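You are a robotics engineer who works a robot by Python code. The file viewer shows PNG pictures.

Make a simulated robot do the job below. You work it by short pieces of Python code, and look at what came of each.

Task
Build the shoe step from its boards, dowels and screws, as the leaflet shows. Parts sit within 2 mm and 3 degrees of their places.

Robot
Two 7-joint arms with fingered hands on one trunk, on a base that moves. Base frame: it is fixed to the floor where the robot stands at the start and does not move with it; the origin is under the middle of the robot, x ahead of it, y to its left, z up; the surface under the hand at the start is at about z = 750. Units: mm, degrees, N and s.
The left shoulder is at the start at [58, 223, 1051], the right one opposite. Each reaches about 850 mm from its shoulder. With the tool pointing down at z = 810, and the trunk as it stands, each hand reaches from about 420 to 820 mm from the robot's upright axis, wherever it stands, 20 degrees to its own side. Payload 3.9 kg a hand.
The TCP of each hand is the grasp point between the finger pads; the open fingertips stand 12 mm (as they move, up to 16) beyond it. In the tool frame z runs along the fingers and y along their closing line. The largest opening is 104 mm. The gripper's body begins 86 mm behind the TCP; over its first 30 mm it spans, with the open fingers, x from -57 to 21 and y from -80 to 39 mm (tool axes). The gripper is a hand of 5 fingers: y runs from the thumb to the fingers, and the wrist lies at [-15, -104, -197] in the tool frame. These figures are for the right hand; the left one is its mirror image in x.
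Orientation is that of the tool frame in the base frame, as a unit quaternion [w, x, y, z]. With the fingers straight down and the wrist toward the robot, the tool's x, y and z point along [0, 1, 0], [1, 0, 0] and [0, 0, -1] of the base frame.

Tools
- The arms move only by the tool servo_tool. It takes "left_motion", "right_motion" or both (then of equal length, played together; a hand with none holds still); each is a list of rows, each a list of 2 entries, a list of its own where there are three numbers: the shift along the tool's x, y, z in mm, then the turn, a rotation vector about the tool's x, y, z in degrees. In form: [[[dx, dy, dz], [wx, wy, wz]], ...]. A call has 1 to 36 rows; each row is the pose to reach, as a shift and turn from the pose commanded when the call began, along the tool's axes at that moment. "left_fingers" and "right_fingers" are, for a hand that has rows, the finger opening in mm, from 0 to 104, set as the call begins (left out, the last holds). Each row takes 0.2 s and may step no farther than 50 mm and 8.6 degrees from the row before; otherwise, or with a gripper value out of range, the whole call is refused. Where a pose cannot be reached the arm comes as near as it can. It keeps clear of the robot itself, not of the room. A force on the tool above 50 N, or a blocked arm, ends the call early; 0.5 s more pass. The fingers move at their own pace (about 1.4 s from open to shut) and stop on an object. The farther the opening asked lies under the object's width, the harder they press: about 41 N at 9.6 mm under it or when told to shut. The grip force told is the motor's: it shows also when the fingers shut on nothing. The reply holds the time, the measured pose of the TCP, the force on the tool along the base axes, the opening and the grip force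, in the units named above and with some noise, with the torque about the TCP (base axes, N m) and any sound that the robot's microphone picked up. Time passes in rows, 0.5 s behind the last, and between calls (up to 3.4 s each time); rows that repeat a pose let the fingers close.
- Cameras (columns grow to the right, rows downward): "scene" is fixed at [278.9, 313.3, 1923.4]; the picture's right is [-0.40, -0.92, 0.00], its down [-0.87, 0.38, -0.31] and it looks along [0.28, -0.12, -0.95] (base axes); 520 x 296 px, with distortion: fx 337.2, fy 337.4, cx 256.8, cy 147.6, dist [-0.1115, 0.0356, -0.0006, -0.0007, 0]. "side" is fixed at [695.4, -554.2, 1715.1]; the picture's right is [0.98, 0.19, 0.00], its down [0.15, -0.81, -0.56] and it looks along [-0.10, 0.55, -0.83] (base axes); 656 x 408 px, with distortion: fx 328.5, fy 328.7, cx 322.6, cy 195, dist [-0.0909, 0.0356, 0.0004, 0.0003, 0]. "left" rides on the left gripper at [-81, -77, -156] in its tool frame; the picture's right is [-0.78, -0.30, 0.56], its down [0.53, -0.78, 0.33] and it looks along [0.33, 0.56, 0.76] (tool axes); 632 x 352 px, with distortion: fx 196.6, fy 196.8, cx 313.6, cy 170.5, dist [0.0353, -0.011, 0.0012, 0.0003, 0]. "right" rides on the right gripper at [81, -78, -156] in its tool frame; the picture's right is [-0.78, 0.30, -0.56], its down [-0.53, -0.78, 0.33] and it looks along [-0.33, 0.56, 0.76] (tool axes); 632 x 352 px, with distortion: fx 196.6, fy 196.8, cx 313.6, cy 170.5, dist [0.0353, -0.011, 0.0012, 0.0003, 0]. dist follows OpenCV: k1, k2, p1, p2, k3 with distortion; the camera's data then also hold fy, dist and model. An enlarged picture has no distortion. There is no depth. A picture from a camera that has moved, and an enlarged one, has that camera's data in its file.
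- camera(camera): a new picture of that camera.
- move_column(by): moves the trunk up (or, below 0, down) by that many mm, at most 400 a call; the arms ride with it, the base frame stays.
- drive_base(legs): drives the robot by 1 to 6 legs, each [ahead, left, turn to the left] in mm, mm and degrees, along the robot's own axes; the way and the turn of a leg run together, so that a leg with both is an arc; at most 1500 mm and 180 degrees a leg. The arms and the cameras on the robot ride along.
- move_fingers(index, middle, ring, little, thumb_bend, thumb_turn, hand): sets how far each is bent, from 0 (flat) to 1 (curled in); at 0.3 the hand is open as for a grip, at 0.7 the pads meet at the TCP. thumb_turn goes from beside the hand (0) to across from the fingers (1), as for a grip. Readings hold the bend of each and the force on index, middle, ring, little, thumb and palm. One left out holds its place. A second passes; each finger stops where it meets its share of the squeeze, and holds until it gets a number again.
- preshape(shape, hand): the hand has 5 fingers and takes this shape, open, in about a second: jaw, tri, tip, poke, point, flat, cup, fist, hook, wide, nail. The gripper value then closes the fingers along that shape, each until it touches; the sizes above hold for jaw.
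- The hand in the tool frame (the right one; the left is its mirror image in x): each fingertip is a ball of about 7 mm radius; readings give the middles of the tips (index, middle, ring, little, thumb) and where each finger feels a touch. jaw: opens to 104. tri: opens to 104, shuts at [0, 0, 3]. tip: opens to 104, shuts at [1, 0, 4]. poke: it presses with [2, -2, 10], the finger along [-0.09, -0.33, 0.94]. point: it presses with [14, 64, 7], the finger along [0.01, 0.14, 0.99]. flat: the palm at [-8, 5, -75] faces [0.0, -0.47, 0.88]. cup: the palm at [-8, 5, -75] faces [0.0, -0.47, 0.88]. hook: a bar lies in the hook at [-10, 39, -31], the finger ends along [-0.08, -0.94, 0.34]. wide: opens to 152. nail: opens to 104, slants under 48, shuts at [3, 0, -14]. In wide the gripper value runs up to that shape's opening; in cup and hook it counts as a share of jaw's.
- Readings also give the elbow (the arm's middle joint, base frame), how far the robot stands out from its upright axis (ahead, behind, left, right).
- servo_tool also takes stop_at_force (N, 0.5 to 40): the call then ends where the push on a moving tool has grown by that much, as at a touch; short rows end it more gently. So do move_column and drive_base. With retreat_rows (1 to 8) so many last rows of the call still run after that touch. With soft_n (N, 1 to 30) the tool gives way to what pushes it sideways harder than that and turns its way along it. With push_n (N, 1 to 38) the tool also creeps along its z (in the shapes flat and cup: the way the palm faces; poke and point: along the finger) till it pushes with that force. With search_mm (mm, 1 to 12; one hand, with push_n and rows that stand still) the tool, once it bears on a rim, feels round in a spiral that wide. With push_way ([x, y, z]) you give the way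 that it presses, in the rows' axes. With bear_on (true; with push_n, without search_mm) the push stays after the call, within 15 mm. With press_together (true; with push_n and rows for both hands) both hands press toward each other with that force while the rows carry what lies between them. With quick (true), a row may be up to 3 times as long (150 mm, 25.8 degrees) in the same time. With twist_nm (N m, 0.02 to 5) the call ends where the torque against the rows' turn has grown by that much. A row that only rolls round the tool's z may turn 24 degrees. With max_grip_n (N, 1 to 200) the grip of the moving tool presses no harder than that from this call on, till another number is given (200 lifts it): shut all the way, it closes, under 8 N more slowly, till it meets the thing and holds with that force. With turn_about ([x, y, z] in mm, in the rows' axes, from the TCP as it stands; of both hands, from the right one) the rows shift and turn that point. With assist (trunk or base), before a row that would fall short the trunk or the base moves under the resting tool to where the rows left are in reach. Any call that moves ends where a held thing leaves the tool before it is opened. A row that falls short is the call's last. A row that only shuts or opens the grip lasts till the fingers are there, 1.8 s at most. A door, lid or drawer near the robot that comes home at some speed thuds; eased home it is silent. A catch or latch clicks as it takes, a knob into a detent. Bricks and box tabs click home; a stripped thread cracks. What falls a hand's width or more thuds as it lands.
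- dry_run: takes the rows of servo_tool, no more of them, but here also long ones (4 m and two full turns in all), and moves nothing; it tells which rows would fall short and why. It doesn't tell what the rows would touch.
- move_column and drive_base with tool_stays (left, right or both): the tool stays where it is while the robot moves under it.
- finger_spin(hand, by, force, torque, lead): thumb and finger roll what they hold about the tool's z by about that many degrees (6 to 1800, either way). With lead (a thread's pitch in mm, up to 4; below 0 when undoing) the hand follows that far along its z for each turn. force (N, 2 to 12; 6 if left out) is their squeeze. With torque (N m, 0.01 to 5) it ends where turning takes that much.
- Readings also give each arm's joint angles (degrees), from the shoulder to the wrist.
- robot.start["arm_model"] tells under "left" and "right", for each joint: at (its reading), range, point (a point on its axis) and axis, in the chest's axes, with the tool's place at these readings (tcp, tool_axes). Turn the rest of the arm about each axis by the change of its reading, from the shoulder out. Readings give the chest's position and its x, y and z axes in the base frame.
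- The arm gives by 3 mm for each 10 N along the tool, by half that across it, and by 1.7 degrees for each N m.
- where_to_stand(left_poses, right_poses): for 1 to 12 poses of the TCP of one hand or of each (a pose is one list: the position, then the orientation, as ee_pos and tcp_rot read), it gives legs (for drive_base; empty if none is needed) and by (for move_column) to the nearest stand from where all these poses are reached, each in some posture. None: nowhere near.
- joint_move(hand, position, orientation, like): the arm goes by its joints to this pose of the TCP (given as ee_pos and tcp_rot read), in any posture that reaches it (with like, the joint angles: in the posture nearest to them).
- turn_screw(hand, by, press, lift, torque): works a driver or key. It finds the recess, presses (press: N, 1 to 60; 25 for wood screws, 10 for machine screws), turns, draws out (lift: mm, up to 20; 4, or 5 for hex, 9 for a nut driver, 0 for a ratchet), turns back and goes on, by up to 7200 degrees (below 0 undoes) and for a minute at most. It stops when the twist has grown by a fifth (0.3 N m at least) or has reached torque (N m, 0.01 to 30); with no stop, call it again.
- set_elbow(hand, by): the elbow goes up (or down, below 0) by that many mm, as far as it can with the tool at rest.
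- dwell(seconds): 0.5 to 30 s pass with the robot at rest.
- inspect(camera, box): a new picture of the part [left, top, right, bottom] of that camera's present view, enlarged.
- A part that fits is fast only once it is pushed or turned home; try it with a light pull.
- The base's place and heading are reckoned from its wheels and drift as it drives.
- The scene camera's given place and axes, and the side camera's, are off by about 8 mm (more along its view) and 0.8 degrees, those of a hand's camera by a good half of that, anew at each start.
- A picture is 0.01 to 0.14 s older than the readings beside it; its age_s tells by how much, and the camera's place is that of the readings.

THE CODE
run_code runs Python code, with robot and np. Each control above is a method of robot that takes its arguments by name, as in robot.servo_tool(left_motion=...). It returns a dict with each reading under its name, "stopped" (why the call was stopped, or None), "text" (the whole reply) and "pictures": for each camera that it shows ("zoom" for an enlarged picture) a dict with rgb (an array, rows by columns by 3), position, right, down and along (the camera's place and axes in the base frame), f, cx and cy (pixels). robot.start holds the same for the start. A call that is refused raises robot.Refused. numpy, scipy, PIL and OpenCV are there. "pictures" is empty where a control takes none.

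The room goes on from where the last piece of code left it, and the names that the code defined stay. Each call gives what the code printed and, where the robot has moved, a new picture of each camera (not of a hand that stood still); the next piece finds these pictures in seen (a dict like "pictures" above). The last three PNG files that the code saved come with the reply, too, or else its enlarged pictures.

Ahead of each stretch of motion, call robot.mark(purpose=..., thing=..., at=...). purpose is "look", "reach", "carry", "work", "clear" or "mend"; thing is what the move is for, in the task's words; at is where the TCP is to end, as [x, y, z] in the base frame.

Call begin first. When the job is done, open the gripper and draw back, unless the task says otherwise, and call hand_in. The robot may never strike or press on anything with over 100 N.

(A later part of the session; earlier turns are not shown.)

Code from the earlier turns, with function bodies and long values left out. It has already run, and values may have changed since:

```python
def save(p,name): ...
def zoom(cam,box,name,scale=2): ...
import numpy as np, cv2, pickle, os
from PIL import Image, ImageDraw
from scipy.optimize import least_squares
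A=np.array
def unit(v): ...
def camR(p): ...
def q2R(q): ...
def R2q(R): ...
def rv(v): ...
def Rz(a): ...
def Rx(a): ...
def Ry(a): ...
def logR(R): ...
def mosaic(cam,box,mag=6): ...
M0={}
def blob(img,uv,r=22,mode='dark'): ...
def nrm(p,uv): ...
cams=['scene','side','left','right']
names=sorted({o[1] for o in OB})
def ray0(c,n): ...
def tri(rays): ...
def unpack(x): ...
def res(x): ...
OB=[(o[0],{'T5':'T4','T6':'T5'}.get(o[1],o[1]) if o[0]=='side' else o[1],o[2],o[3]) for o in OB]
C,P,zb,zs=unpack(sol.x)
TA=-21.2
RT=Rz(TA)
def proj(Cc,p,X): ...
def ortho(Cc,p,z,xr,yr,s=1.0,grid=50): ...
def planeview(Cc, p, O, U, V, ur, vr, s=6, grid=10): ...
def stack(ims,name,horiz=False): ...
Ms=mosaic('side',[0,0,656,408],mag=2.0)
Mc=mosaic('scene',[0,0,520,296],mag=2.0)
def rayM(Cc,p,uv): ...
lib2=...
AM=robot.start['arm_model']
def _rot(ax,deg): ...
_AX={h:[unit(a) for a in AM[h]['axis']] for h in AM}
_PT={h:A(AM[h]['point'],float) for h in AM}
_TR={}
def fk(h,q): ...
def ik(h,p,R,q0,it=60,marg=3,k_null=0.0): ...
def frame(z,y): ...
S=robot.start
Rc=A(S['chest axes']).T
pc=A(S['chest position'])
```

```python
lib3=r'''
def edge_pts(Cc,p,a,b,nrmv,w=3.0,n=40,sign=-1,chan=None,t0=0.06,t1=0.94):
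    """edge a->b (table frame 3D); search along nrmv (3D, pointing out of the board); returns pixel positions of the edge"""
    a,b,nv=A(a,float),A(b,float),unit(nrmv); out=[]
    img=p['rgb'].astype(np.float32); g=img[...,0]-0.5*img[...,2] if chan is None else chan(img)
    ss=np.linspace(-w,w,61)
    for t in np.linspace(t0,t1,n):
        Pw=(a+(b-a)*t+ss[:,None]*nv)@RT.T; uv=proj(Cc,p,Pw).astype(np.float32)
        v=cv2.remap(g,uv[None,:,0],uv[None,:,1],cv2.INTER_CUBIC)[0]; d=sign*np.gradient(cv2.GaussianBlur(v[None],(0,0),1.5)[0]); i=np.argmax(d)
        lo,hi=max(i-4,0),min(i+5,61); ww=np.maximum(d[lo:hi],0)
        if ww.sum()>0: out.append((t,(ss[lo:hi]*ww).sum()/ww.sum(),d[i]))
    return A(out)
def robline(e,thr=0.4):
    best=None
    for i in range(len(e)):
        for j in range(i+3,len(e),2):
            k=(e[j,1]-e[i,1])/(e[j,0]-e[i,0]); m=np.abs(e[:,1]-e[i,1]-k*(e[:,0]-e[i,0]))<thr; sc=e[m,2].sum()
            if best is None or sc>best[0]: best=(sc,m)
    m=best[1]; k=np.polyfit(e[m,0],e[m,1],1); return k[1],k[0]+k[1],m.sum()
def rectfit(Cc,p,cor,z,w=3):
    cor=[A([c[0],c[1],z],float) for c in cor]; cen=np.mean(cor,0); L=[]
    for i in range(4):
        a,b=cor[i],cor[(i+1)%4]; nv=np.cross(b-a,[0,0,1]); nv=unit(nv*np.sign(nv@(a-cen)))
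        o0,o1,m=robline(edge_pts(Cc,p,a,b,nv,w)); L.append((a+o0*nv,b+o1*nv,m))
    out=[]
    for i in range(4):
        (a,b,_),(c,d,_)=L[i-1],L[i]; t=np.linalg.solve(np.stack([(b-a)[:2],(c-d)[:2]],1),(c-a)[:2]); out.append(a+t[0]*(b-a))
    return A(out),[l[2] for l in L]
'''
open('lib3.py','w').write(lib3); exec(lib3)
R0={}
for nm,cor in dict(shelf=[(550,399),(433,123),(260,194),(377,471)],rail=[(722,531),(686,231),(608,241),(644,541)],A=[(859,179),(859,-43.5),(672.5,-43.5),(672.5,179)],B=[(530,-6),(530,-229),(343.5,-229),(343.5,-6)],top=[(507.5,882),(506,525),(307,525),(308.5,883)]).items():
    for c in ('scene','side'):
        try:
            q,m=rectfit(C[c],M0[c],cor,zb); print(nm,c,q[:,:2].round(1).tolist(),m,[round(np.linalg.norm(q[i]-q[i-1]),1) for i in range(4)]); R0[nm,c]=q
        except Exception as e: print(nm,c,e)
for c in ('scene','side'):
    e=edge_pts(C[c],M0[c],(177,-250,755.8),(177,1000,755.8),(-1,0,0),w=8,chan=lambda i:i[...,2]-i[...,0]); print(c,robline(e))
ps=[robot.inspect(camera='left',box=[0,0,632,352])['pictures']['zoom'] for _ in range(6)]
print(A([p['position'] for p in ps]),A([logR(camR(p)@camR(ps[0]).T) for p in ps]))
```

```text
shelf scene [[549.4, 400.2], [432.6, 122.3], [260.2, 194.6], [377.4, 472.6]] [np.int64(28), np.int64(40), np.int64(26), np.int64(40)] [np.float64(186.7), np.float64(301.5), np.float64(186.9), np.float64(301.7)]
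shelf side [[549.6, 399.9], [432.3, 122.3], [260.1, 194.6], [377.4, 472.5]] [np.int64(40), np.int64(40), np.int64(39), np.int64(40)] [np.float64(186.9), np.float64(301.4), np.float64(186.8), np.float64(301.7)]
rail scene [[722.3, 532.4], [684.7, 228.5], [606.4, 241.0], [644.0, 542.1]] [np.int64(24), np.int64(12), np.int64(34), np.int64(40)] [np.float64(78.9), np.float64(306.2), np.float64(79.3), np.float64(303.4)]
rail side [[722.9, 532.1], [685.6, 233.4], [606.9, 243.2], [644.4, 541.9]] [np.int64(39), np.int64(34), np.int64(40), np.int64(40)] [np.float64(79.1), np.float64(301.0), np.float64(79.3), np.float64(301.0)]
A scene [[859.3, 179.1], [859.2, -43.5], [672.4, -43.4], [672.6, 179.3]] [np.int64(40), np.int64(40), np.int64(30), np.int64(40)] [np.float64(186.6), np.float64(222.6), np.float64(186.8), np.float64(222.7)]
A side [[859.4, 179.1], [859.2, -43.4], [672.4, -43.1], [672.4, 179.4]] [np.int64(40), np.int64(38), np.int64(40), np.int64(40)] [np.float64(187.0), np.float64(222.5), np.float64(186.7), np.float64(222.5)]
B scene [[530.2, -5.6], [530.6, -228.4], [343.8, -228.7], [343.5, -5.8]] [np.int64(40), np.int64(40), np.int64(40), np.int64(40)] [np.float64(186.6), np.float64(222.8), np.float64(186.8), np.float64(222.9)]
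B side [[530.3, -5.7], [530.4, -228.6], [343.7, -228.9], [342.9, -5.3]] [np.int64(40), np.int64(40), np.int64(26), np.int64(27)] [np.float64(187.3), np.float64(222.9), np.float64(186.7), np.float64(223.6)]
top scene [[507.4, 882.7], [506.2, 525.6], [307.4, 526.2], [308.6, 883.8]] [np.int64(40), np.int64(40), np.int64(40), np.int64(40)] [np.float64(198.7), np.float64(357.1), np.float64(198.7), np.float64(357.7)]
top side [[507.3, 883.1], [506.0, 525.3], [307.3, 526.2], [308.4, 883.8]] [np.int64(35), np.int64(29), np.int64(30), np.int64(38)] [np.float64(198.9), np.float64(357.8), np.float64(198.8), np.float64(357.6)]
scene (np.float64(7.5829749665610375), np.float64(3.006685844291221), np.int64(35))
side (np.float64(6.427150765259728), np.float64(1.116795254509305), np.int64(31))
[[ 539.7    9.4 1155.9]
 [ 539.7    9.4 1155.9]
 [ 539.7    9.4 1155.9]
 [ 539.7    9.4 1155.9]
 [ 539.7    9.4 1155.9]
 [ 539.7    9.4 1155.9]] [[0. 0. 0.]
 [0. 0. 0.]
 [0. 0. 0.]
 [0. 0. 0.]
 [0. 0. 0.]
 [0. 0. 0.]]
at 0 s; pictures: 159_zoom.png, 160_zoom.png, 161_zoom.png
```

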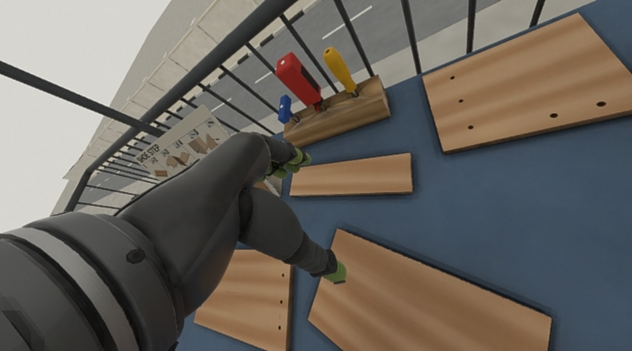

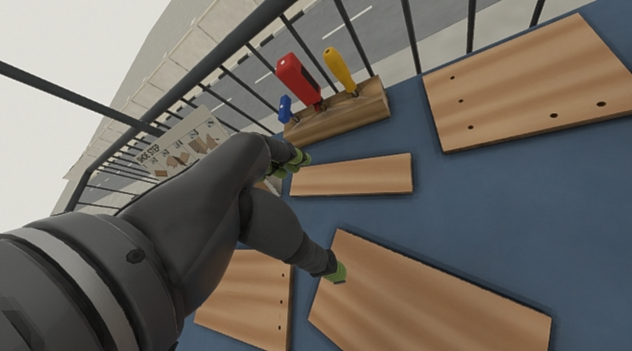

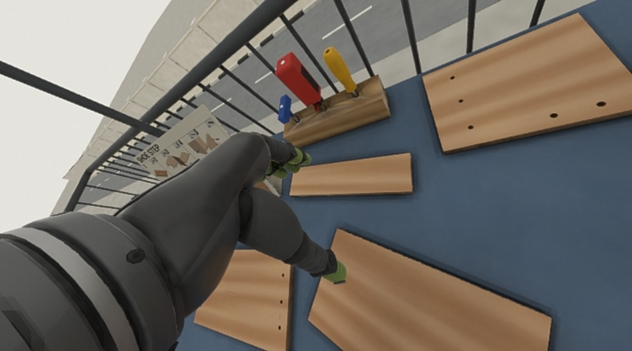

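```python
lib4=r'''
from scipy.spatial.transform import Slerp
def interp(wps,dp=30.,da=6.):
    out=[]
    for (p0,R0),(p1,R1) in zip(wps[:-1],wps[1:]):
        w=logR(R1@R0.T); n=max(1,int(np.ceil(max(np.linalg.norm(A(p1)-A(p0))/dp,np.linalg.norm(w)/da))))
        for i in range(1,n+1): out.append((A(p0,float)+(A(p1,float)-A(p0,float))*i/n,rv(w*i/n)@R0))
    return out
def chestW(stand,dz=0,pitch=9.6,dx=0):
    Rb=Rz(stand[2]); return A([stand[0],stand[1],0])+Rb@A([19.6+dx,0,1058.8+dz]),Rb@Ry(pitch)
def follow(h,ch,q,wps,kn=0.15,verbose=True):
    pc,Rc=ch; q=A(q,float); worst=0; log=[]
    for i in range(len(wps)):
        seg=[wps[0]] if i==0 else interp(wps[i-1:i+1]); we=0; wm=999
        for p,R in seg:
            q,ep,ea,pts=ik(h,Rc.T@(A(p,float)-pc),Rc.T@R,q,it=(40 if i==0 else 6),k_null=kn); q,ep,ea,pts=ik(h,Rc.T@(A(p,float)-pc),Rc.T@R,q,it=20)
            we=max(we,ep+ea); rg=A(AM[h]['range']); wm=min(wm,(q-rg[:,0]).min(),(rg[:,1]-q).min())
        if verbose: print('  ',i,'err %.1f marg %.0f'%(we,wm),q.round(0),'elbow',(pc+Rc@pts[3]).round(0),'wrist',(pc+Rc@pts[5]).round(0))
        worst=max(worst,we); log.append(q.copy())
    return worst,log
X,Y,Z=np.eye(3)
DOWN=frame(-Z,X)
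'''
open('lib4.py','w').write(lib4); exec(lib4)
a=-22.8; n=Rz(a)@X
Rh=Rz(a)@Ry(9)@DOWN
print(Rh)
S0=frame(n,-Z)
for stand,dz in (((-230,130,0),100),((-280,130,0),100),((-260,130,0),0)):
    print(stand,dz); ch=chestW(stand,dz)
    p0,R0_,_,_=fk('left',S['left_joint angles']); p0=ch[0]+ch[1]@p0; R0_=ch[1]@R0_
    mid=rv(0.5*179*unit(Rh@A([0,.6,.8]))*1)@Rh
    for sg in (1,-1):
        Ra=Rz(a)@Ry(9)@DOWN; ax=unit(Ra[:,1]+Ra[:,2]*1.0)
        ax=unit(Ra[:,2]+S0[:,2]); mid=rv(sg*90*ax)@Ra
        wps=[(p0,R0_),((470,315,800),Rh),((460,319,770),Rh),((250,319,770),Rh),((220,330,850),Rh),((130,330,860),mid),((80,343,800),S0),((80,343,764),S0),((155,311,764),S0),((170,311,900),S0),((250,250,960),frame(X,-Z)),((280,200,910),frame(X,-Y))]
        print(' sg',sg); follow('left',ch,S['left_joint angles'],wps)
```

```text
0, 0) 100
 sg 1
   0 err 0.0 marg 23 [105.  25. -70.  85.  61. -92.  55.] elbow [ 132.  473. 1185.] wrist [ 283.  237. 1300.]
   1 err 0.0 marg 28 [ 80.  21. -74.  45.  72. -55.  -0.] elbow [ 125.  453. 1054.] wrist [ 409.  357. 1011.]
   2 err 0.0 marg 43 [ 77.  22. -73.  46.  69. -53.  -0.] elbow [ 117.  457. 1036.] wrist [399. 361. 981.]
   3 err 0.0 marg 35 [ 61.  51. -73. 109.  47. -61.  38.] elbow [   4.  598. 1020.] wrist [189. 361. 981.]
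   4 err 0.0 marg 23 [ 67.  58. -69. 121.  55. -70.  40.] elbow [ -10.  623. 1057.] wrist [ 159.  372. 1061.]
   5 err 37.5 marg 3 [  47.   44.  -72.  141.    9. -100.  -28.] elbow [-17. 567. 956.] wrist [  19.  271. 1014.]
   6 err 41.8 marg 3 [ -5.  73. -58. 139. -43. -45. -92.] elbow [-189.  663. 1043.] wrist [-108.  406.  904.]
   7 err 0.0 marg 9 [ -4.  69. -60. 132. -47. -43. -90.] elbow [-193.  654. 1020.] wrist [-108.  406.  868.]
   8 err 0.0 marg 13 [  13.   61.  -63.  127.  -26.  -43. -105.] elbow [-152.  630.  976.] wrist [-33. 374. 868.]
   9 err 30.5 marg 3 [  25.   71.  -59.  141.   -5.  -44. -112.] elbow [-129.  659. 1038.] wrist [ -1. 392. 975.]
   10 err 34.1 marg 3 [  47.   30.  -59.  137.    1. -104. -116.] elbow [ 15. 503. 927.] wrist [  53.  235. 1064.]
   11 err 0.1 marg 7 [ 15.  31. -37. 121.  -6. -17. -56.] elbow [-128.  514.  869.] wrist [ 83. 304. 925.]
 sg -1
   0 err 0.0 marg 23 [105.  25. -70.  85.  61. -92.  55.] elbow [ 132.  473. 1185.] wrist [ 283.  237. 1300.]
   1 err 0.0 marg 28 [ 80.  21. -74.  45.  72. -55.  -0.] elbow [ 125.  453. 1054.] wrist [ 409.  357. 1011.]
   2 err 0.0 marg 43 [ 77.  22. -73.  46.  69. -53.  -0.] elbow [ 117.  457. 1036.] wrist [399. 361. 981.]
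   3 err 0.0 marg 35 [ 61.  51. -73. 109.  47. -61.  38.] elbow [   4.  598. 1020.] wrist [189. 361. 981.]
   4 err 0.0 marg 23 [ 67.  58. -69. 121.  55. -70.  40.] elbow [ -10.  623. 1057.] wrist [ 159.  372. 1061.]
   5 err 0.1 marg 7 [ 32.  87. -58. 137.  43. -29. 130.] elbow [-149.  680. 1125.] wrist [  27.  462. 1008.]
   6 err 0.1 marg 5 [-38.  -5.  15. 139.  46. -51. 130.] elbow [-401.  332.  918.] wrist [-108.  406.  904.]
   7 err 0.1 marg 9 [-38.  -3.  13. 132.  48. -45. 126.] elbow [-400.  340.  916.] wrist [-108.  406.  868.]
   8 err 0.0 marg 13 [-23.  -7.   8. 127.  33. -52. 135.] elbow [-331.  318.  867.] wrist [-33. 374. 868.]
   9 err 30.5 marg 3 [ -9.  -8.  14. 141.  33. -76. 143.] elbow [-259.  312.  838.] wrist [ -1. 392. 975.]
   10 err 34.1 marg 3 [  8. -20. -15. 139. -21. -86. 169.] elbow [-160.  237.  845.] wrist [  51.  259. 1062.]
   11 err 41.1 marg 3 [ -4. -20.   3. 111.  83. -44. 169.] elbow [-224.  243.  847.] wrist [ 76. 288. 857.]
(-280, 130, 0) 100
 sg 1
   0 err 0.0 marg 23 [105.  25. -70.  85.  61. -92.  55.] elbow [  82.  473. 1185.] wrist [ 233.  237. 1300.]
   1 err 17.2 marg 18 [ 83.   9. -73.  20.  78. -51. -16.] elbow [  93.  387. 1067.] wrist [ 389.  355. 1008.]
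   2 err 16.0 marg 18 [ 81.  10. -78.  20.  83. -48. -17.] elbow [  90.  390. 1055.] wrist [381. 359. 978.]
   3 err 0.0 marg 31 [ 68.  47. -78.  98.  53. -57.  33.] elbow [ -15.  579. 1032.] wrist [189. 361. 981.]
   4 err 0.0 marg 33 [ 73.  54. -74. 111.  58. -67.  35.] elbow [ -32.  607. 1064.] wrist [ 159.  372. 1061.]
   5 err 2.7 marg 3 [ 71.  53. -93. 141.  18. -85. -16.] elbow [ -34.  602. 1049.] wrist [ -13.  301. 1027.]
   6 err 11.7 marg 3 [ 26.  73. -81. 135. -33. -46. -91.] elbow [-187.  662. 1045.] wrist [-108.  406.  904.]
   7 err 0.0 marg 12 [ 22.  69. -79. 129. -38. -44. -88.] elbow [-190.  654. 1022.] wrist [-108.  406.  868.]
   8 err 0.0 marg 17 [  33.   60.  -77.  122.  -20.  -43. -100.] elbow [-147.  628.  988.] wrist [-33. 374. 868.]
   9 err 0.0 marg 4 [  51.   69.  -76.  140.    7.  -53. -112.] elbow [-128.  652. 1052.] wrist [ -18.  374. 1004.]
   10 err 0.0 marg 4 [  68.   36.  -75.  128.   14.  -94. -101.] elbow [  16.  531. 1011.] wrist [  53.  235. 1064.]
   11 err 0.0 marg 16 [ 26.  33. -42. 113. -10. -15. -45.] elbow [-127.  519.  885.] wrist [ 83. 304. 925.]
 sg -1
   0 err 0.0 marg 23 [105.  25. -70.  85.  61. -92.  55.] elbow [  82.  473. 1185.] wrist [ 233.  237. 1300.]
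   1 err 17.2 marg 18 [ 83.   9. -73.  20.  78. -51. -16.] elbow [  93.  387. 1067.] wrist [ 389.  355. 1008.]
   2 err 16.0 marg 18 [ 81.  10. -78.  20.  83. -48. -17.] elbow [  90.  390. 1055.] wrist [381. 359. 978.]
   3 err 0.0 marg 31 [ 68.  47. -78.  98.  53. -57.  33.] elbow [ -15.  579. 1032.] wrist [189. 361. 981.]
   4 err 0.0 marg 33 [ 73.  54. -74. 111.  58. -67.  35.] elbow [ -32.  607. 1064.] wrist [ 159.  372. 1061.]
   5 err 0.0 marg 15 [ 39.  80. -57. 129.  56. -34. 118.] elbow [-175.  673. 1091.] wrist [  27.  462. 1008.]
   6 err 0.1 marg 9 [-27.  -5.  15. 135.  40. -57. 135.] elbow [-400.  332.  877.] wrist [-108.  406.  904.]
   7 err 0.0 marg 12 [-27.  -4.  13. 129.  42. -51. 131.] elbow [-402.  336.  878.] wrist [-108.  406.  868.]
   8 err 0.0 marg 16 [-13.  -7.   9. 122.  30. -55. 138.] elbow [-329.  316.  844.] wrist [-33. 374. 868.]
   9 err 0.1 marg 4 [  0.  -8.   9. 140.  21. -84. 151.] elbow [-256.  309.  828.] wrist [ -18.  374. 1004.]
   10 err 15.5 marg 3 [ 17. -20. -10. 130. -18. -85. 169.] elbow [-165.  238.  850.] wrist [  51.  260. 1062.]
   11 err 41.4 marg 3 [  6. -20.   7. 102.  82. -45. 169.] elbow [-219.  244.  843.] wrist [ 80. 290. 854.]
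(-260, 130, 0) 0
 sg 1
   0 err 0.0 marg 23 [105.  25. -70.  85.  61. -92.  55.] elbow [ 102.  473. 1085.] wrist [ 253.  237. 1200.]
   1 err 0.0 marg 28 [ 91.  17. -73.  35.  76. -64.  -6.] elbow [ 115.  429. 1009.] wrist [ 409.  357. 1011.]
   2 err 0.0 marg 36 [ 87.  19. -72.  40.  74. -62.  -4.] elbow [108. 443. 989.] wrist [399. 361. 981.]
   3 err 0.0 marg 35 [ 77.  52. -74. 109.  60. -69.  35.] elbow [  2. 599. 973.] wrist [189. 361. 981.]
   4 err 0.0 marg 26 [ 86.  57. -71. 118.  70. -77.  37.] elbow [ -11.  618. 1011.] wrist [ 159.  372. 1061.]
   5 err 37.1 marg 3 [  85.   47.  -77.  141.   50. -100.  -19.] elbow [ 31. 578. 996.] wrist [  36.  279. 1041.]
   6 err 86.5 marg 3 [-17.  84. -33. 141. -46. -32. -79.] elbow [-207.  679. 1005.] wrist [-95. 446. 846.]
   7 err 36.4 marg 3 [-14.  77. -38. 141. -36. -37. -94.] elbow [-222.  670.  966.] wrist [-103.  424.  834.]
   8 err 20.6 marg 3 [  17.   65.  -51.  141.   -2.  -52. -120.] elbow [-168.  643.  900.] wrist [-33. 374. 868.]
   9 err 47.6 marg 3 [  43.   71.  -38.  141.   51.  -56. -141.] elbow [-124.  659.  961.] wrist [  38.  408. 1009.]
   10 err 42.6 marg 3 [  79.   33.  -66.  135.   29. -108. -103.] elbow [ 66. 518. 958.] wrist [  53.  235. 1064.]
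   11 err 0.1 marg 9 [ 41.  42. -50. 127.  -5. -33. -35.] elbow [-57. 560. 842.] wrist [ 83. 304. 925.]
 sg -1
   0 err 0.0 marg 23 [105.  25. -70.  85.  61. -92.  55.] elbow [ 102.  473. 1085.] wrist [ 253.  237. 1200.]
   1 err 0.0 marg 28 [ 91.  17. -73.  35.  76. -64.  -6.] elbow [ 115.  429. 1009.] wrist [ 409.  357. 1011.]
   2 err 0.0 marg 36 [ 87.  19. -72.  40.  74. -62.  -4.] elbow [108. 443. 989.] wrist [399. 361. 981.]
   3 err 0.0 marg 35 [ 77.  52. -74. 109.  60. -69.  35.] elbow [  2. 599. 973.] wrist [189. 361. 981.]
   4 err 0.0 marg 26 [ 86.  57. -71. 118.  70. -77.  37.] elbow [ -11.  618. 1011.] wrist [ 159.  372. 1061.]
   5 err 0.1 marg 5 [ 65.  89. -66. 139.  73. -42. 117.] elbow [-179.  681. 1046.] wrist [  27.  462. 1008.]
   6 err 55.3 marg 3 [ 112.  113. -144.  141.   69.  -12.  169.] elbow [-314.  659. 1011.] wrist [-85. 503. 890.]
   7 err 63.3 marg 3 [ 109.  114. -144.  141.   67.  -13.  169.] elbow [-318.  659. 1015.] wrist [-93. 503. 885.]
   8 err 114.6 marg 3 [ 113.  107. -144.  141.   68.  -10.  169.] elbow [-282.  670. 1016.] wrist [-68. 494. 895.]
   9 err 100.6 marg 3 [ 137.  106. -144.  141.   82.  -24.  169.] elbow [-256.  671.  990.] wrist [-14. 492. 965.]
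   10 err 115.2 marg 3 [-29. 144.  14. 141. 161.  47. 155.] elbow [ -20.  543. 1249.] wrist [  42.  373. 1006.]
   11 err 91.3 marg 3 [-63. 125.  51. 138. 161.  41. 169.] elbow [  -9.  615. 1099.] wrist [ 52. 345. 975.]
at 0 s; pictures: none, as the robot has not moved
```

```python
lib5=r'''
L=dict(robot.start); HIST=[]
def upd(r,show=True):
    global L
    L={**L,**r}; HIST.append({k:v for k,v in r.items() if k!='pictures'})
    if show: brief(r)
    return r
# world = table frame.  D = (x,y,yaw): world = Rz(yaw) @ (RT.T @ reported) + (x,y,0)
D=A([0.,0,0])
def r2w(p,R=None,d=None):
    d=D if d is None else d
    Q=Rz(d[2])@RT.T; pw=Q@A(p,float)+A([d[0],d[1],0])
    return pw if R is None else (pw,Q@R)
def w2r(p,R=None):
    Q=Rz(D[2])@RT.T; pr=Q.T@(A(p,float)-A([D[0],D[1],0]))
    return pr if R is None else (pr,Q.T@R)
def pose(h): return r2w(L[h+'_ee_pos'],q2R(L[h+'_tcp_rot']))
def force(h): return Rz(D[2])@RT.T@A(L[h+'_wrist_force'],float)
def moment(h): return Rz(D[2])@RT.T@A(L[h+'_moment'],float)
def chest():
    u,s_,vt=np.linalg.svd(A(L['chest axes']).T); return r2w(L['chest position'],u@vt)
def stand():
    x,y,hd=L['robot x, y, heading']; p=r2w([x,y,0]); return A([p[0],p[1],hd-TA+D[2]])
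def brief(r,hands=('left','right')):
    t=r.get('text',''); keep=[l for l in t.split('\n') if not any(l.startswith(k) for k in ('left_','right_','time_s','trunk travel','robot x','stands out','chest '))]
    print('t=%.1f stopped=%s | %s'%(L['time_s'],r.get('stopped'),' | '.join(keep)))
    for h in hands:
        p,R=pose(h); print(' ',h[0].upper(),p.round(1),'z',R[:,2].round(3),'y',R[:,1].round(3),'F',force(h).round(1),'M',moment(h).round(2),'gap',L[h+'_finger_gap'],'grip',L[h+'_grasp_force'],'q',np.round(L[h+'_joint angles']).astype(int))
def drive_to(x,y,hd,**kw):
    s=stand(); th=hd-s[2]; d=Rz(-s[2]-th/2)@A([x-s[0],y-s[1],0]); k=np.sinc(np.radians(th/2)/np.pi)
    r=upd(robot.drive_base(legs=[[float(d[0]/k),float(d[1]/k),float(th)]],**kw)); print('stand',stand()); return r
def mark(purpose,thing,p): robot.mark(purpose=purpose,thing=thing,at=[float(v) for v in w2r(p)])
'''
open('lib5.py','w').write(lib5); exec(lib5)
mark('reach','shelf board',(460,319,770))
r=drive_to(-255,130,0)
r=upd(robot.move_column(by=100,tool_stays='both'))
print(r['text']); print(chest())
```

```text
t=2.1 stopped=None | 
  L [ 362.6  223.1 1000.8] z [-0.  0. -1.] y [ 1.    0.01 -0.  ] F [-0.4 -0.4 -0.4] M [ 0.01 -0.01  0.  ] gap 103.6 grip 0.1 q [  83    7  -32   85   25 -112   33]
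  R [ 179.4 -148.8  975. ] z [-0.  0. -1.] y [ 1.  0. -0.] F [-0.2  0.2  0.1] M [0.01 0.01 0.01] gap 103.6 grip 0.0 q [  2 126  18 130  92 -50  59]
stand [-256.41  133.73    0.3 ]
t=4.4 stopped=None | 
  L [362.1 223.  999.6] z [-0.  0. -1.] y [ 1.    0.01 -0.  ] F [0.1 0.  0.6] M [ 0.01 -0.01  0.01] gap 103.6 grip 0.0 q [ 66   9 -36  82  22 -98  33]
  R [ 179.  -148.1  976.2] z [-0.  0. -1.] y [ 1.  0. -0.] F [-0.1  0.2  0. ] M [ 0.03  0.   -0.01] gap 103.8 grip 0.1 q [-26 128  18 128  64 -40  79]
time_s: 4.4
left_ee_pos: [418.2, 77.0, 999.6]
left_tcp_rot: [-0.002, 0.824, 0.567, 0.0]
left_wrist_force: [0.1, 0.0, 0.6]
left_moment: [0.01, -0.01, 0.01]
left_finger_gap: 103.6
left_grasp_force: 0.0
left_shape: jaw
left_bend: [0.3, 0.3, 0.3, 0.3, 0.3, 0.97]
left_finger forces: [0.1, 0.1, 0.0, 0.0, 0.0, 0.1]
left_fingertips: [[-6.1, 58.3, 3.0], [11.9, 59.1, 4.5], [28.0, 60.5, -0.5], [43.6, 57.0, -18.7], [0.0, -58.7, 2.9]]
left_joint angles: [65.9, 9.4, -35.5, 81.5, 22.2, -97.9, 33.2]
left_elbow: [204.6, 345.4, 1027.1]
right_ee_pos: [113.3, -202.8, 976.2]
right_tcp_rot: [-0.001, 0.824, 0.566, 0.001]
right_wrist_force: [0.0, 0.2, 0.0]
right_moment: [0.03, -0.01, -0.01]
right_finger_gap: 103.8
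right_grasp_force: 0.1
right_shape: jaw
right_bend: [0.3, 0.3, 0.3, 0.3, 0.3, 0.97]
right_finger forces: [0.0, 0.0, 0.0, 0.0, 0.0, 0.1]
right_fingertips: [[5.3, 58.0, 3.4], [-11.8, 59.9, 4.7], [-27.7, 59.2, 0.1], [-42.6, 56.9, -19.0], [0.6, -59.1, 1.6]]
right_joint angles: [-26.4, 128.2, 18.0, 128.2, 64.1, -40.4, 78.8]
right_elbow: [-225.2, -281.2, 1327.5]
trunk travel left (down, up): [-275.0, 116.0]
robot x, y, heading: [-190.7, 217.6, -20.9]
stands out: [694.0, 382.0, 338.0, 558.0]
chest position: [-204.3, 218.9, 1159.2]
chest axes: [[0.9322, -0.3582, -0.0517], [0.3587, 0.9334, 0.0005], [0.0481, -0.019, 0.9987]]
(array([-269.63,  130.21, 1159.2 ]), array([[ 1.  , -0.  ,  0.05],
       [ 0.  ,  1.  , -0.  ],
       [-0.05,  0.  ,  1.  ]]))
at 4 s; pictures: scene, right, left, side
```

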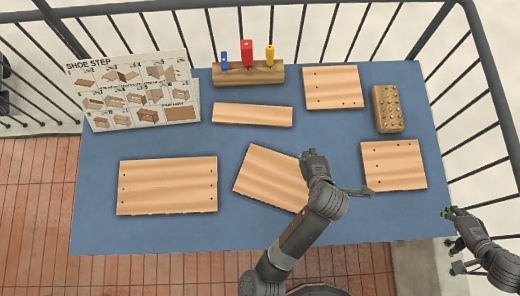

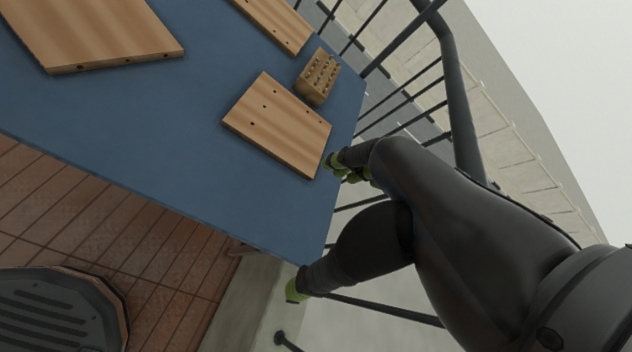

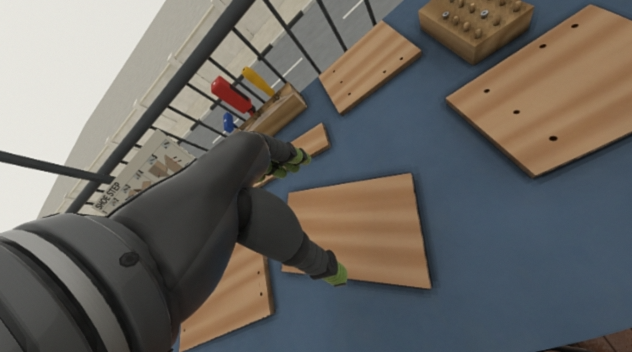

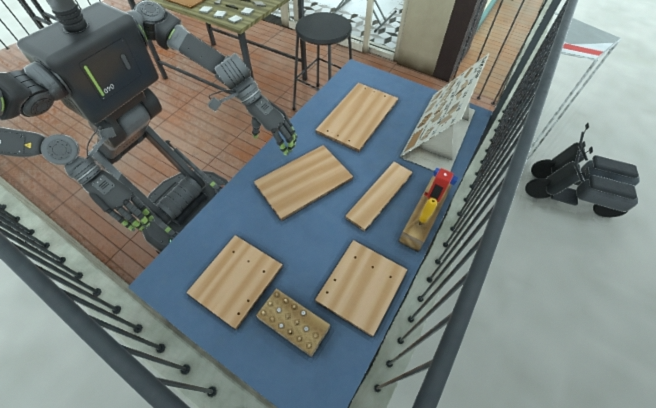

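```python
lib6=r'''
SZ={'scene':(520,296),'side':(656,408),'left':(632,352),'right':(632,352)}
NOM={c:robot.start['pictures'][c] for c in SZ}
CX={c:np.zeros(6) for c in SZ}   # camera-frame corrections (mm, deg)
def campose(p,cam=None,cx=None,d=None,dv=None):
    cam=cam or p['cam']; cx=CX[cam] if cx is None else cx; R=camR(p); t=A(p['position'],float)
    if dv is not None: t=t+R@dv[:3]; R=R@rv(dv[3:])
    t=t+R@cx[:3]; R=R@rv(cx[3:])
    if cam in('scene','side'): return RT.T@t,RT.T@R
    if d is None: d=DS[p['sid']]
    return r2w(t,R,d)
DS={0:np.zeros(3)}; SID=0
def pj(p,Xw):
    t,R=p['pose'] if 'pose' in p else campose(p); q=(A(Xw,float)-t)@R
    return np.stack([q[...,0]/q[...,2]*p['f']+p['cx'],q[...,1]/q[...,2]*p['f']+p['cy']],-1)
def ray(p,uv):
    t,R=p['pose'] if 'pose' in p else campose(p); n=nrm(p,uv); return t,unit(R@A([n[0],n[1],1]))
def hit(p,uv,P0,N=(0,0,1)):
    o,d=ray(p,uv); P0=A([0,0,P0],float) if np.isscalar(P0) else A(P0,float); return o+d*((P0-o)@A(N))/(d@A(N))
def tri(rays):
    Aa=np.zeros((3,3)); b=np.zeros(3)
    for o,d in rays:
        P_=np.eye(3)-np.outer(d,d); Aa+=P_; b+=P_@o
    x=np.linalg.solve(Aa,b); return x,[round(float(np.linalg.norm(np.cross(x-o,d))),2) for o,d in rays]
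_cur={}
def cur(cam):
    if cam in('scene','side'): return dict(NOM[cam],cam=cam)
    key=(cam,L['time_s'])
    if key not in _cur: _cur[key]=dict(robot.camera(camera=cam)['pictures'][cam],cam=cam)
    return dict(_cur[key],sid=SID)
def rawpx(cam,Xw):
    p=cur(cam); t,R=campose(p); q=(A(Xw,float)-t)@R
    if q[2]<10 or np.hypot(q[0],q[1])/q[2]>1.9: return None
    K=A([[p['f'],0,p['cx']],[0,p['fy'],p['cy']],[0,0,1.]])
    return cv2.projectPoints(q.reshape(1,3),np.zeros(3),np.zeros(3),K,A(p['dist'],float))[0].ravel()
def look(cam,Xw,mag=6):
    W,H=SZ[cam]; uv=rawpx(cam,Xw)
    if uv is None: return None
    tw,th=W/mag,H/mag; x=min(max(uv[0]-tw/2,0),W-tw); y=min(max(uv[1]-th/2,0),H-th)
    z=robot.inspect(camera=cam,box=[float(x),float(y),float(x+tw),float(y+th)])['pictures']['zoom']
    return dict(z,cam=cam,sid=SID)
def cover(cam,pts,mag=6,pad=6):
    uv=A([u for u in (rawpx(cam,x) for x in pts) if u is not None]); W,H=SZ[cam]
    box=[max(uv[:,0].min()-pad,0),max(uv[:,1].min()-pad,0),min(uv[:,0].max()+pad,W),min(uv[:,1].max()+pad,H)]
    return dict(mosaic(cam,box,mag),sid=SID)
def show(p,name,marks=(),lines=(),scale=2,crop=None,ret=False):
    im=Image.fromarray(np.asarray(p['rgb']).astype(np.uint8)); ox=oy=0
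    if crop is not None:
        c=pj(p,crop[0]); r=crop[1]; ox,oy=int(c[0]-r),int(c[1]-r); im=im.crop((ox,oy,ox+2*r,oy+2*r))
    im=im.resize((int(im.width*scale),int(im.height*scale)),Image.BICUBIC); d=ImageDraw.Draw(im)
    f=lambda x:(pj(p,x)-[ox,oy]+0.5)*scale-0.5
    for m in marks:
        u,v=f(m); d.line([(u-5,v),(u+5,v)],fill='cyan'); d.line([(u,v-5),(u,v+5)],fill='cyan')
    for ln in lines: d.line([tuple(f(x)) for x in ln],fill='magenta')
    if name: im.save(name)
    return im
def pview(p,O,U,V,ur,vr,s=6,grid=10):
    us=np.arange(ur[0],ur[1],1/s); vs=np.arange(vr[1],vr[0],-1/s)
    UU,VV=np.meshgrid(us,vs); Pw=A(O,float)+UU[...,None]*A(U,float)+VV[...,None]*A(V,float)
    uv=pj(p,Pw).astype(np.float32)
    im=Image.fromarray(cv2.remap(np.asarray(p['rgb']),uv[...,0],uv[...,1],cv2.INTER_CUBIC)); d=ImageDraw.Draw(im)
    if grid:
        for u in range(int(np.ceil(ur[0]/grid))*grid,int(ur[1])+1,grid):
            d.text(((u-ur[0])*s-8,0),str(u),fill='yellow')
            for v in range(int(np.ceil(vr[0]/grid))*grid,int(vr[1])+1,grid):
                a,b=(u-ur[0])*s,(vr[1]-v)*s; d.line([(a-2,b),(a+2,b)],fill='cyan'); d.line([(a,b-2),(a,b+2)],fill='cyan')
        for v in range(int(np.ceil(vr[0]/grid))*grid,int(vr[1])+1,grid): d.text((0,(vr[1]-v)*s-5),str(v),fill='yellow')
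    return im
def findcirc(p,Xw,N=(0,0,1),dia=8.,mode='dark',win=9.,s=8):
    """round feature on a plane near Xw; returns (pixel, point on plane, diameter, roundness error)"""
    N=unit(N); U=unit(np.cross(N,[0.3,0.9,0.31])); V=np.cross(N,U); g=np.arange(-win,win,1/s)
    UU,VV=np.meshgrid(g,g); Pw=A(Xw,float)+UU[...,None]*U+VV[...,None]*V; uv=pj(p,Pw).astype(np.float32)
    h,w=p['rgb'].shape[:2]
    c=cv2.remap(np.asarray(p['rgb']),uv[...,0],uv[...,1],cv2.INTER_CUBIC,borderMode=cv2.BORDER_REPLICATE).astype(np.float32)
    im={'dark':lambda c:-c[...,0],'screw':lambda c:c[...,2]-0.6*c[...,0],'white':lambda c:c[...,1],'bright':lambda c:c[...,0]+c[...,1]}[mode](c)
    im=cv2.GaussianBlur(im,(0,0),1.5); r=dia/2*s; k=int(r+1.2*s)+1; yy,xx=np.mgrid[-k:k+1,-k:k+1]; rr=np.hypot(xx,yy)
    a=((rr<r)&(rr>r-1.2*s)).astype(np.float32); b=((rr>=r)&(rr<r+1.2*s)).astype(np.float32)
    sc=cv2.filter2D(im,-1,a/a.sum()-b/b.sum(),borderType=cv2.BORDER_REPLICATE); sc[:k]=sc[-k:]=-1e9; sc[:,:k]=sc[:,-k:]=-1e9
    j,i=np.unravel_index(np.argmax(sc),sc.shape); cen=A([i,j],float)
    th=np.linspace(0,2*np.pi,48,endpoint=False); rs=np.arange(r-1.1*s,r+1.1*s,0.25)
    for it in range(2):
        xs=(cen[0]+np.cos(th)[:,None]*rs).astype(np.float32); ys=(cen[1]+np.sin(th)[:,None]*rs).astype(np.float32)
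        v=cv2.remap(im,xs,ys,cv2.INTER_LINEAR); gr=-np.gradient(cv2.GaussianBlur(v,(0,0),sigmaX=3,sigmaY=0.3),axis=1); ii=gr.argmax(1); er=rs[ii]; ok=(ii>0)&(ii<len(rs)-1)
        if ok.sum()<24: return None
        Mx=np.stack([np.cos(th),np.sin(th),np.ones(48)],1); m=ok.copy()
        for _ in range(4):
            so=np.linalg.lstsq(Mx[m],er[m],rcond=None)[0]; e=er-Mx@so; m=ok&(np.abs(e)<max(2.0*np.median(np.abs(e[ok]))*1.5,0.3))
        cen=cen+so[:2]
    Pp=A(Xw,float)+(cen[0]/s-win)*U+(cen[1]/s-win)*V; px=pj(p,Pp)
    if not(3<px[0]<w-3 and 3<px[1]<h-3): return None
    return px,Pp,2*so[2]/s,float(np.sqrt((np.minimum(np.abs(e),s)**2).mean())/s),float(sc[j,i])
FT={}; VIEWS=[]; STATIC=set()
def fdesc(k):
    if k in FDESC: return FDESC[k]
    return {'S':('screw',10.,(0,0,1)),'K':('white',7.6,(0,0,1)),'E':('white',7.6,(0,0,1))}.get(k[0],('dark',7.5 if k in('A2','B2','T2','T5') else 8.1,(0,0,1)))
FDESC={}
def observe(cam,keys=None,win=12,mag=4,verbose=True,mincos=0.45):
    keys=[k for k in (keys or sorted(STATIC))]; obs={}; pics=[]; W,H=SZ[cam]; t,R=campose(cur(cam))
    for k in keys:
        uv=rawpx(cam,FT[k]); mode,dia,N=fdesc(k)
        if uv is None or not(8<uv[0]<W-8 and 8<uv[1]<H-8) or unit(t-FT[k])@A(N)<mincos: continue
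        p=None
        for q in pics:
            u=pj(q,FT[k]); m=win*1.3*q['f']/np.linalg.norm(FT[k]-t)
            if m<u[0]<W-m and m<u[1]<H-m: p=q
        if p is None: p=look(cam,FT[k],mag); pics.append(p)
        f=findcirc(p,FT[k],N,dia,mode,win)
        if f is None or f[3]>0.3 or abs(f[2]-dia)>0.8 or f[4]<12: continue
        obs[k]=nrm(p,f[0])
        if verbose: print('   ',k,(f[1]-FT[k]).round(2),'d%.1f e%.2f'%(f[2],f[3]),end=';')
    if verbose: print()
    if obs:
        c=cur(cam); VIEWS.append(dict(cam=cam,sid=SID,position=c['position'],right=c['right'],down=c['down'],along=c['along'],obs=obs,t=L['time_s']))
    return obs
def bundle(verbose=True,sp=0.25,sa=0.04):
    global D
    cams=list(SZ); ks=sorted({k for v in VIEWS for k in v['obs']}); sids=sorted({v['sid'] for v in VIEWS if v['cam'] in('left','right')}-{0}); hv=[i for i,v in enumerate(VIEWS) if v['cam'] in('left','right')]
    ki={k:i for i,k in enumerate(ks)}; o1=24; o2=o1+3*len(ks); o3=o2+3*len(sids); o4=o3+6*len(hv)
    x0=np.concatenate([CX[c] for c in cams]+[FT[k] for k in ks]+[DS[s_] for s_ in sids]+[VIEWS[i].get('dv',np.zeros(6)) for i in hv]+[[ZB]])
    pre=[(A([ki[k] for k in v['obs']]),A(list(v['obs'].values()))) for v in VIEWS]; flat=A([ki[k] for k in ks if k in FLAT])
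    def res(x,parts=False):
        Pt=x[o1:o2].reshape(-1,3); r=[]
        for i,v in enumerate(VIEWS):
            ci=cams.index(v['cam']); hand=i in hv
            d=(x[o2+3*sids.index(v['sid']):][:3] if v['sid'] in sids else np.zeros(3)) if hand else None
            t,R=campose(v,cx=x[6*ci:6*ci+6],d=d,dv=x[o3+6*hv.index(i):][:6] if hand else None)
            q=(Pt[pre[i][0]]-t)@R; r.append(((q[:,:2]/q[:,2:]-pre[i][1])*q[:,2:]/0.1).ravel())
        if parts: return r
        r.append((x[:24].reshape(4,6)/A([[6,6,9,.5,.5,.5]]*2+[[3,3,4,.3,.3,.3]]*2)).ravel())
        r.append((x[o3:o4].reshape(-1,6)/A([sp]*3+[sa]*3)).ravel()); r.append((x[o2:o3].reshape(-1,3)/A([30,30,2.])).ravel())
        r.append((Pt[flat,2]-x[o4])/0.05); r.append((x[o1:o2]-x0[o1:o2])/50)
        return np.concatenate(r)
    so=least_squares(res,x0,loss='soft_l1',f_scale=2.5,x_scale='jac',max_nfev=30); x=so.x
    for i,c in enumerate(cams): CX[c]=x[6*i:6*i+6]
    for k in ks: FT[k]=x[o1+3*ki[k]:][:3].copy()
    for i,s_ in enumerate(sids): DS[s_]=x[o2+3*i:][:3].copy()
    for j,i in enumerate(hv): VIEWS[i]['dv']=x[o3+6*j:][:6].copy()
    globals()['ZB']=x[o4]; D=DS[SID].copy()
    cov=np.linalg.pinv(so.jac.T@so.jac); sd=np.sqrt(np.diag(cov))
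    if verbose:
        print('cost %.1f ZB %.2f +-%.2f'%(so.cost,ZB,sd[o4]),'D',D)
        for i,c in enumerate(cams): print(' ',c,CX[c],'+-',sd[6*i:6*i+6])
        for v,r in list(zip(VIEWS,res(x,True)))[-verbose*6:]: print('  ',v['cam'],v['sid'],v.get('t'),len(v['obs']),'rms %.2f max %.2f'%(0.1*r.std(),0.1*np.abs(r).max()),v.get('dv',''))
def newstand():
    global SID
    DS[SID+1]=DS[SID].copy(); SID+=1
'''
open('lib6.py','w').write(lib6); exec(lib6)
for i,c in enumerate(cams):
    R=camR(M0[c]); CX[c]=np.concatenate([R.T@(C[c][0]-M0[c]['position']),logR(R.T@C[c][1])]); M0[c]['sid']=0
for k in names: FT[k]=RT.T@P[k]
ZB=zb; FLAT={k for k in names if k[0] in 'ABT'}; STATIC=set(names)-{'Y'}
for c in cams:
    obs={}
    for o in OB:
        if o[0]==c and o[1]!='Y':
            mode,dia,N=fdesc(o[1]); f=findcirc(M0[c],FT[o[1]],N,dia,mode)
            if f is not None: obs[o[1]]=nrm(M0[c],f[0]); 
            print(c[:2],o[1],None if f is None else np.round(f[2:],2),end='; ')
    VIEWS.append({**{k:M0[c][k] for k in ('position','right','down','along','cam','sid')},'obs':obs,'t':0})
print()
newstand()
for c in ('left','right','scene','side'): observe(c,win=16,mag=6 if c[0]=='s' else 5)
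bundle()
```

```text
sc A1 [  7.91   0.06 118.45]; sc A2 [  7.36   0.06 109.  ]; sc A3 [  7.96   0.04 114.75]; sc A4 [  8.     0.04 116.99]; sc A5 [  7.97   0.05 118.84]; sc B1 [  7.98   0.05 123.11]; sc B2 [  7.41   0.04 118.54]; sc B3 [  8.02   0.03 122.69]; sc B4 [  7.99   0.04 106.25]; sc B5 [  8.02   0.08 111.96]; sc T1 [  7.76   0.04 123.99]; sc T2 [  7.14   0.04 107.63]; sc T3 [  7.67   0.04 109.23]; sc T4 [  7.69   0.04 125.3 ]; sc T5 [  7.07   0.04 115.4 ]; sc T6 [  7.68   0.05 124.62]; sc S1 [ 9.93  0.05 59.7 ]; sc S2 [ 9.96  0.05 64.47]; sc S3 [ 9.94  0.06 60.76]; sc S4 [ 9.96  0.04 60.34]; sc K [  8.19   0.16 116.43]; sc E [  8.22   0.17 129.35]; si A1 [ 7.96  0.03 92.05]; si A2 [ 7.42  0.04 82.73]; si A3 [ 7.98  0.03 86.46]; si A4 [ 7.99  0.04 92.35]; si A5 [ 8.    0.04 91.76]; si B4 [ 8.    0.04 77.19]; si B5 [ 8.01  0.03 82.43]; si T1 [ 7.44  0.12 77.51]; si T2 [ 6.82  0.12 73.47]; si T3 [ 7.39  0.17 70.86]; si T4 [ 7.47  0.07 84.71]; si T5 [ 6.91  0.08 80.87]; si S1 [ 9.99  0.02 68.  ]; si S2 [ 9.98  0.03 69.56]; si S3 [ 9.98  0.02 64.73]; si S4 [ 9.96  0.03 54.84]; si E [  8.3    0.16 111.95]; le A1 [  7.86   0.04 101.54]; le A2 [  7.36   0.04 100.04]; le A3 [  7.93   0.04 100.26]; le A4 [ 7.97  0.03 97.21]; le A5 [ 7.98  0.03 93.62]; le T4 [ 7.44  0.05 93.32]; le T5 [ 6.89  0.04 82.48]; le T6 [ 7.55  0.03 90.44]; le K [ 8.35  0.17 86.35]; le E [ 8.37  0.17 91.69]; ri A1 [ 7.71  0.08 92.7 ]; ri A3 [ 7.93  0.05 95.15]; ri A4 [ 7.9   0.04 98.58]; ri A5 [  7.89   0.05 101.18]; ri B1 [ 7.99  0.03 99.65]; ri B2 [  7.34   0.05 107.53]; ri B3 [ 7.93  0.06 99.37]; ri B4 [ 8.04  0.03 83.07]; ri B5 [ 8.04  0.03 94.81]; ri S1 [10.08  0.05 56.32]; ri S2 [10.06  0.04 61.82]; ri S3 [10.05  0.03 55.63]; ri S4 [10.03  0.03 58.06]; ri A2 [ 7.25  0.06 92.57]; 
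    A1 [-1.56  5.1   0.  ] d7.7 e0.08;    A2 [-1.39  4.93  0.  ] d7.1 e0.06;    A3 [-1.35  4.73  0.  ] d7.8 e0.07;    A4 [-0.92  4.59  0.  ] d7.8 e0.04;    A5 [-0.72  4.63  0.  ] d7.9 e0.05;    B1 [-0.49  3.69  0.  ] d8.0 e0.04;    B2 [-0.65  3.45  0.  ] d7.4 e0.04;    B3 [-0.71  3.12  0.  ] d8.0 e0.04;    B4 [-0.15  3.57  0.  ] d8.0 e0.03;    B5 [-0.01  3.54  0.  ] d8.0 e0.04;    S2 [-0.39  4.37  0.  ] d10.1 e0.05;    S4 [-0.26  4.04  0.  ] d10.0 e0.06;    T3 [-4.17  3.41  0.  ] d7.4 e0.09;    T5 [-2.84  3.78  0.  ] d6.9 e0.06;    T6 [-2.92  3.66  0.  ] d7.6 e0.05;
    A4 [-0.06  6.14  0.  ] d7.8 e0.06;    A5 [0.37 6.15 0.  ] d7.8 e0.06;    B1 [0.35 4.86 0.  ] d7.9 e0.04;    B2 [0.1  4.51 0.  ] d7.4 e0.04;    B3 [-0.05  4.1   0.  ] d8.0 e0.03;    B4 [1.23 4.61 0.  ] d7.9 e0.06;    B5 [1.54 4.48 0.  ] d7.9 e0.07;    S1 [1.79 5.85 0.  ] d10.1 e0.09;    S2 [1.45 5.75 0.  ] d10.0 e0.10;    S3 [1.84 5.41 0.  ] d10.1 e0.11;    S4 [1.44 5.24 0.  ] d10.0 e0.08;
    A1 [0.2  0.03 0.  ] d7.9 e0.05;    A2 [0.37 0.12 0.  ] d7.4 e0.05;    A3 [ 0.   -0.05  0.  ] d8.0 e0.05;    A4 [ 0.18 -0.11  0.  ] d8.0 e0.05;    A5 [ 0.07 -0.08  0.  ] d8.0 e0.05;    B1 [ 0.13 -0.17  0.  ] d8.0 e0.04;    B2 [ 0.06 -0.17  0.  ] d7.4 e0.05;    B3 [ 0.16 -0.13  0.  ] d7.9 e0.04;    B4 [ 0.08 -0.29  0.  ] d8.0 e0.05;    B5 [ 0.04 -0.32  0.  ] d8.0 e0.04;    E [ 0.   -0.09  0.  ] d8.3 e0.15;    K [ 0.21 -0.07  0.  ] d8.2 e0.17;    S1 [ 0.04 -0.18  0.  ] d10.0 e0.04;    S2 [ 0.07 -0.22  0.  ] d10.0 e0.05;    S3 [ 0.1  -0.28  0.  ] d10.0 e0.05;    S4 [-0.04 -0.12  0.  ] d9.9 e0.05;    T1 [0.16 0.09 0.  ] d7.7 e0.04;    T2 [ 0.26 -0.01  0.  ] d7.1 e0.05;    T3 [ 0.01 -0.2   0.  ] d7.7 e0.04;    T4 [0.18 0.01 0.  ] d7.7 e0.05;    T5 [0.29 0.12 0.  ] d7.1 e0.04;    T6 [0.2  0.03 0.  ] d7.7 e0.06;
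    A1 [ 0.01 -0.01  0.  ] d7.9 e0.03;    A2 [0.01 0.01 0.  ] d7.4 e0.04;    A3 [-0.1   0.12  0.  ] d8.0 e0.04;    A4 [ 0.03 -0.04  0.  ] d8.0 e0.05;    A5 [-0.03 -0.04  0.  ] d8.0 e0.04;    B1 [-0.26 -0.01  0.  ] d8.0 e0.05;    B2 [-0.33 -0.04  0.  ] d7.4 e0.04;    B3 [-0.39 -0.02  0.  ] d7.9 e0.05;    B4 [-0.17 -0.08  0.  ] d8.0 e0.03;    B5 [-0.13 -0.09  0.  ] d8.1 e0.03;    E [-0.07 -0.09  0.  ] d8.3 e0.14;    S1 [-0.05 -0.14  0.  ] d10.0 e0.03;    S2 [-0.09 -0.15  0.  ] d10.0 e0.03;    S3 [-0.06 -0.14  0.  ] d10.0 e0.03;    S4 [-0.08 -0.11  0.  ] d10.0 e0.03;    T1 [ 0.1  -0.02  0.  ] d7.4 e0.11;    T2 [ 0.1  -0.04  0.  ] d6.7 e0.11;    T3 [-0.12 -0.16  0.  ] d7.3 e0.16;    T4 [-0.15  0.08  0.  ] d7.5 e0.06;    T5 [-0.21  0.27  0.  ] d6.9 e0.08;    T6 [-0.28  0.21  0.  ] d7.5 e0.06;
cost 61.9 ZB 772.03 +-4.11 D [ 0.79 -1.97 -0.26]
  scene [  3.65  -2.56 -16.89   0.36  -0.22   0.71] +- [3.17 2.35 6.59 0.02 0.07 0.18]
  side [-6.21 -0.07 10.56  0.22 -0.27 -0.03] +- [3.05 2.49 5.74 0.01 0.11 0.16]
  left [ 0.95  0.24 -5.43 -0.14 -0.2  -0.46] +- [2.16 2.03 2.85 0.11 0.07 0.15]
  right [-1.67 -3.65  6.83 -0.   -0.2   0.64] +- [2.14 2.41 2.75 0.11 0.08 0.15]
   left 0 0 10 rms 0.03 max 0.06 [-0.06 -0.13 -0.16  0.02  0.01  0.01]
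   right 0 0 14 rms 0.03 max 0.08 [ 0.06 -0.11 -0.23  0.03  0.   -0.03]
   left 1 4.4 15 rms 0.02 max 0.06 [ 0.06  0.13  0.14 -0.02 -0.01 -0.02]
   right 1 4.4 11 rms 0.04 max 0.09 [-0.07  0.09  0.25 -0.03 -0.01  0.04]
   scene 1 4.4 22 rms 0.09 max 0.24 
   side 1 4.4 21 rms 0.05 max 0.13
at 4 s; pictures: 197_zoom.png, 198_zoom.png, 199_zoom.png
```

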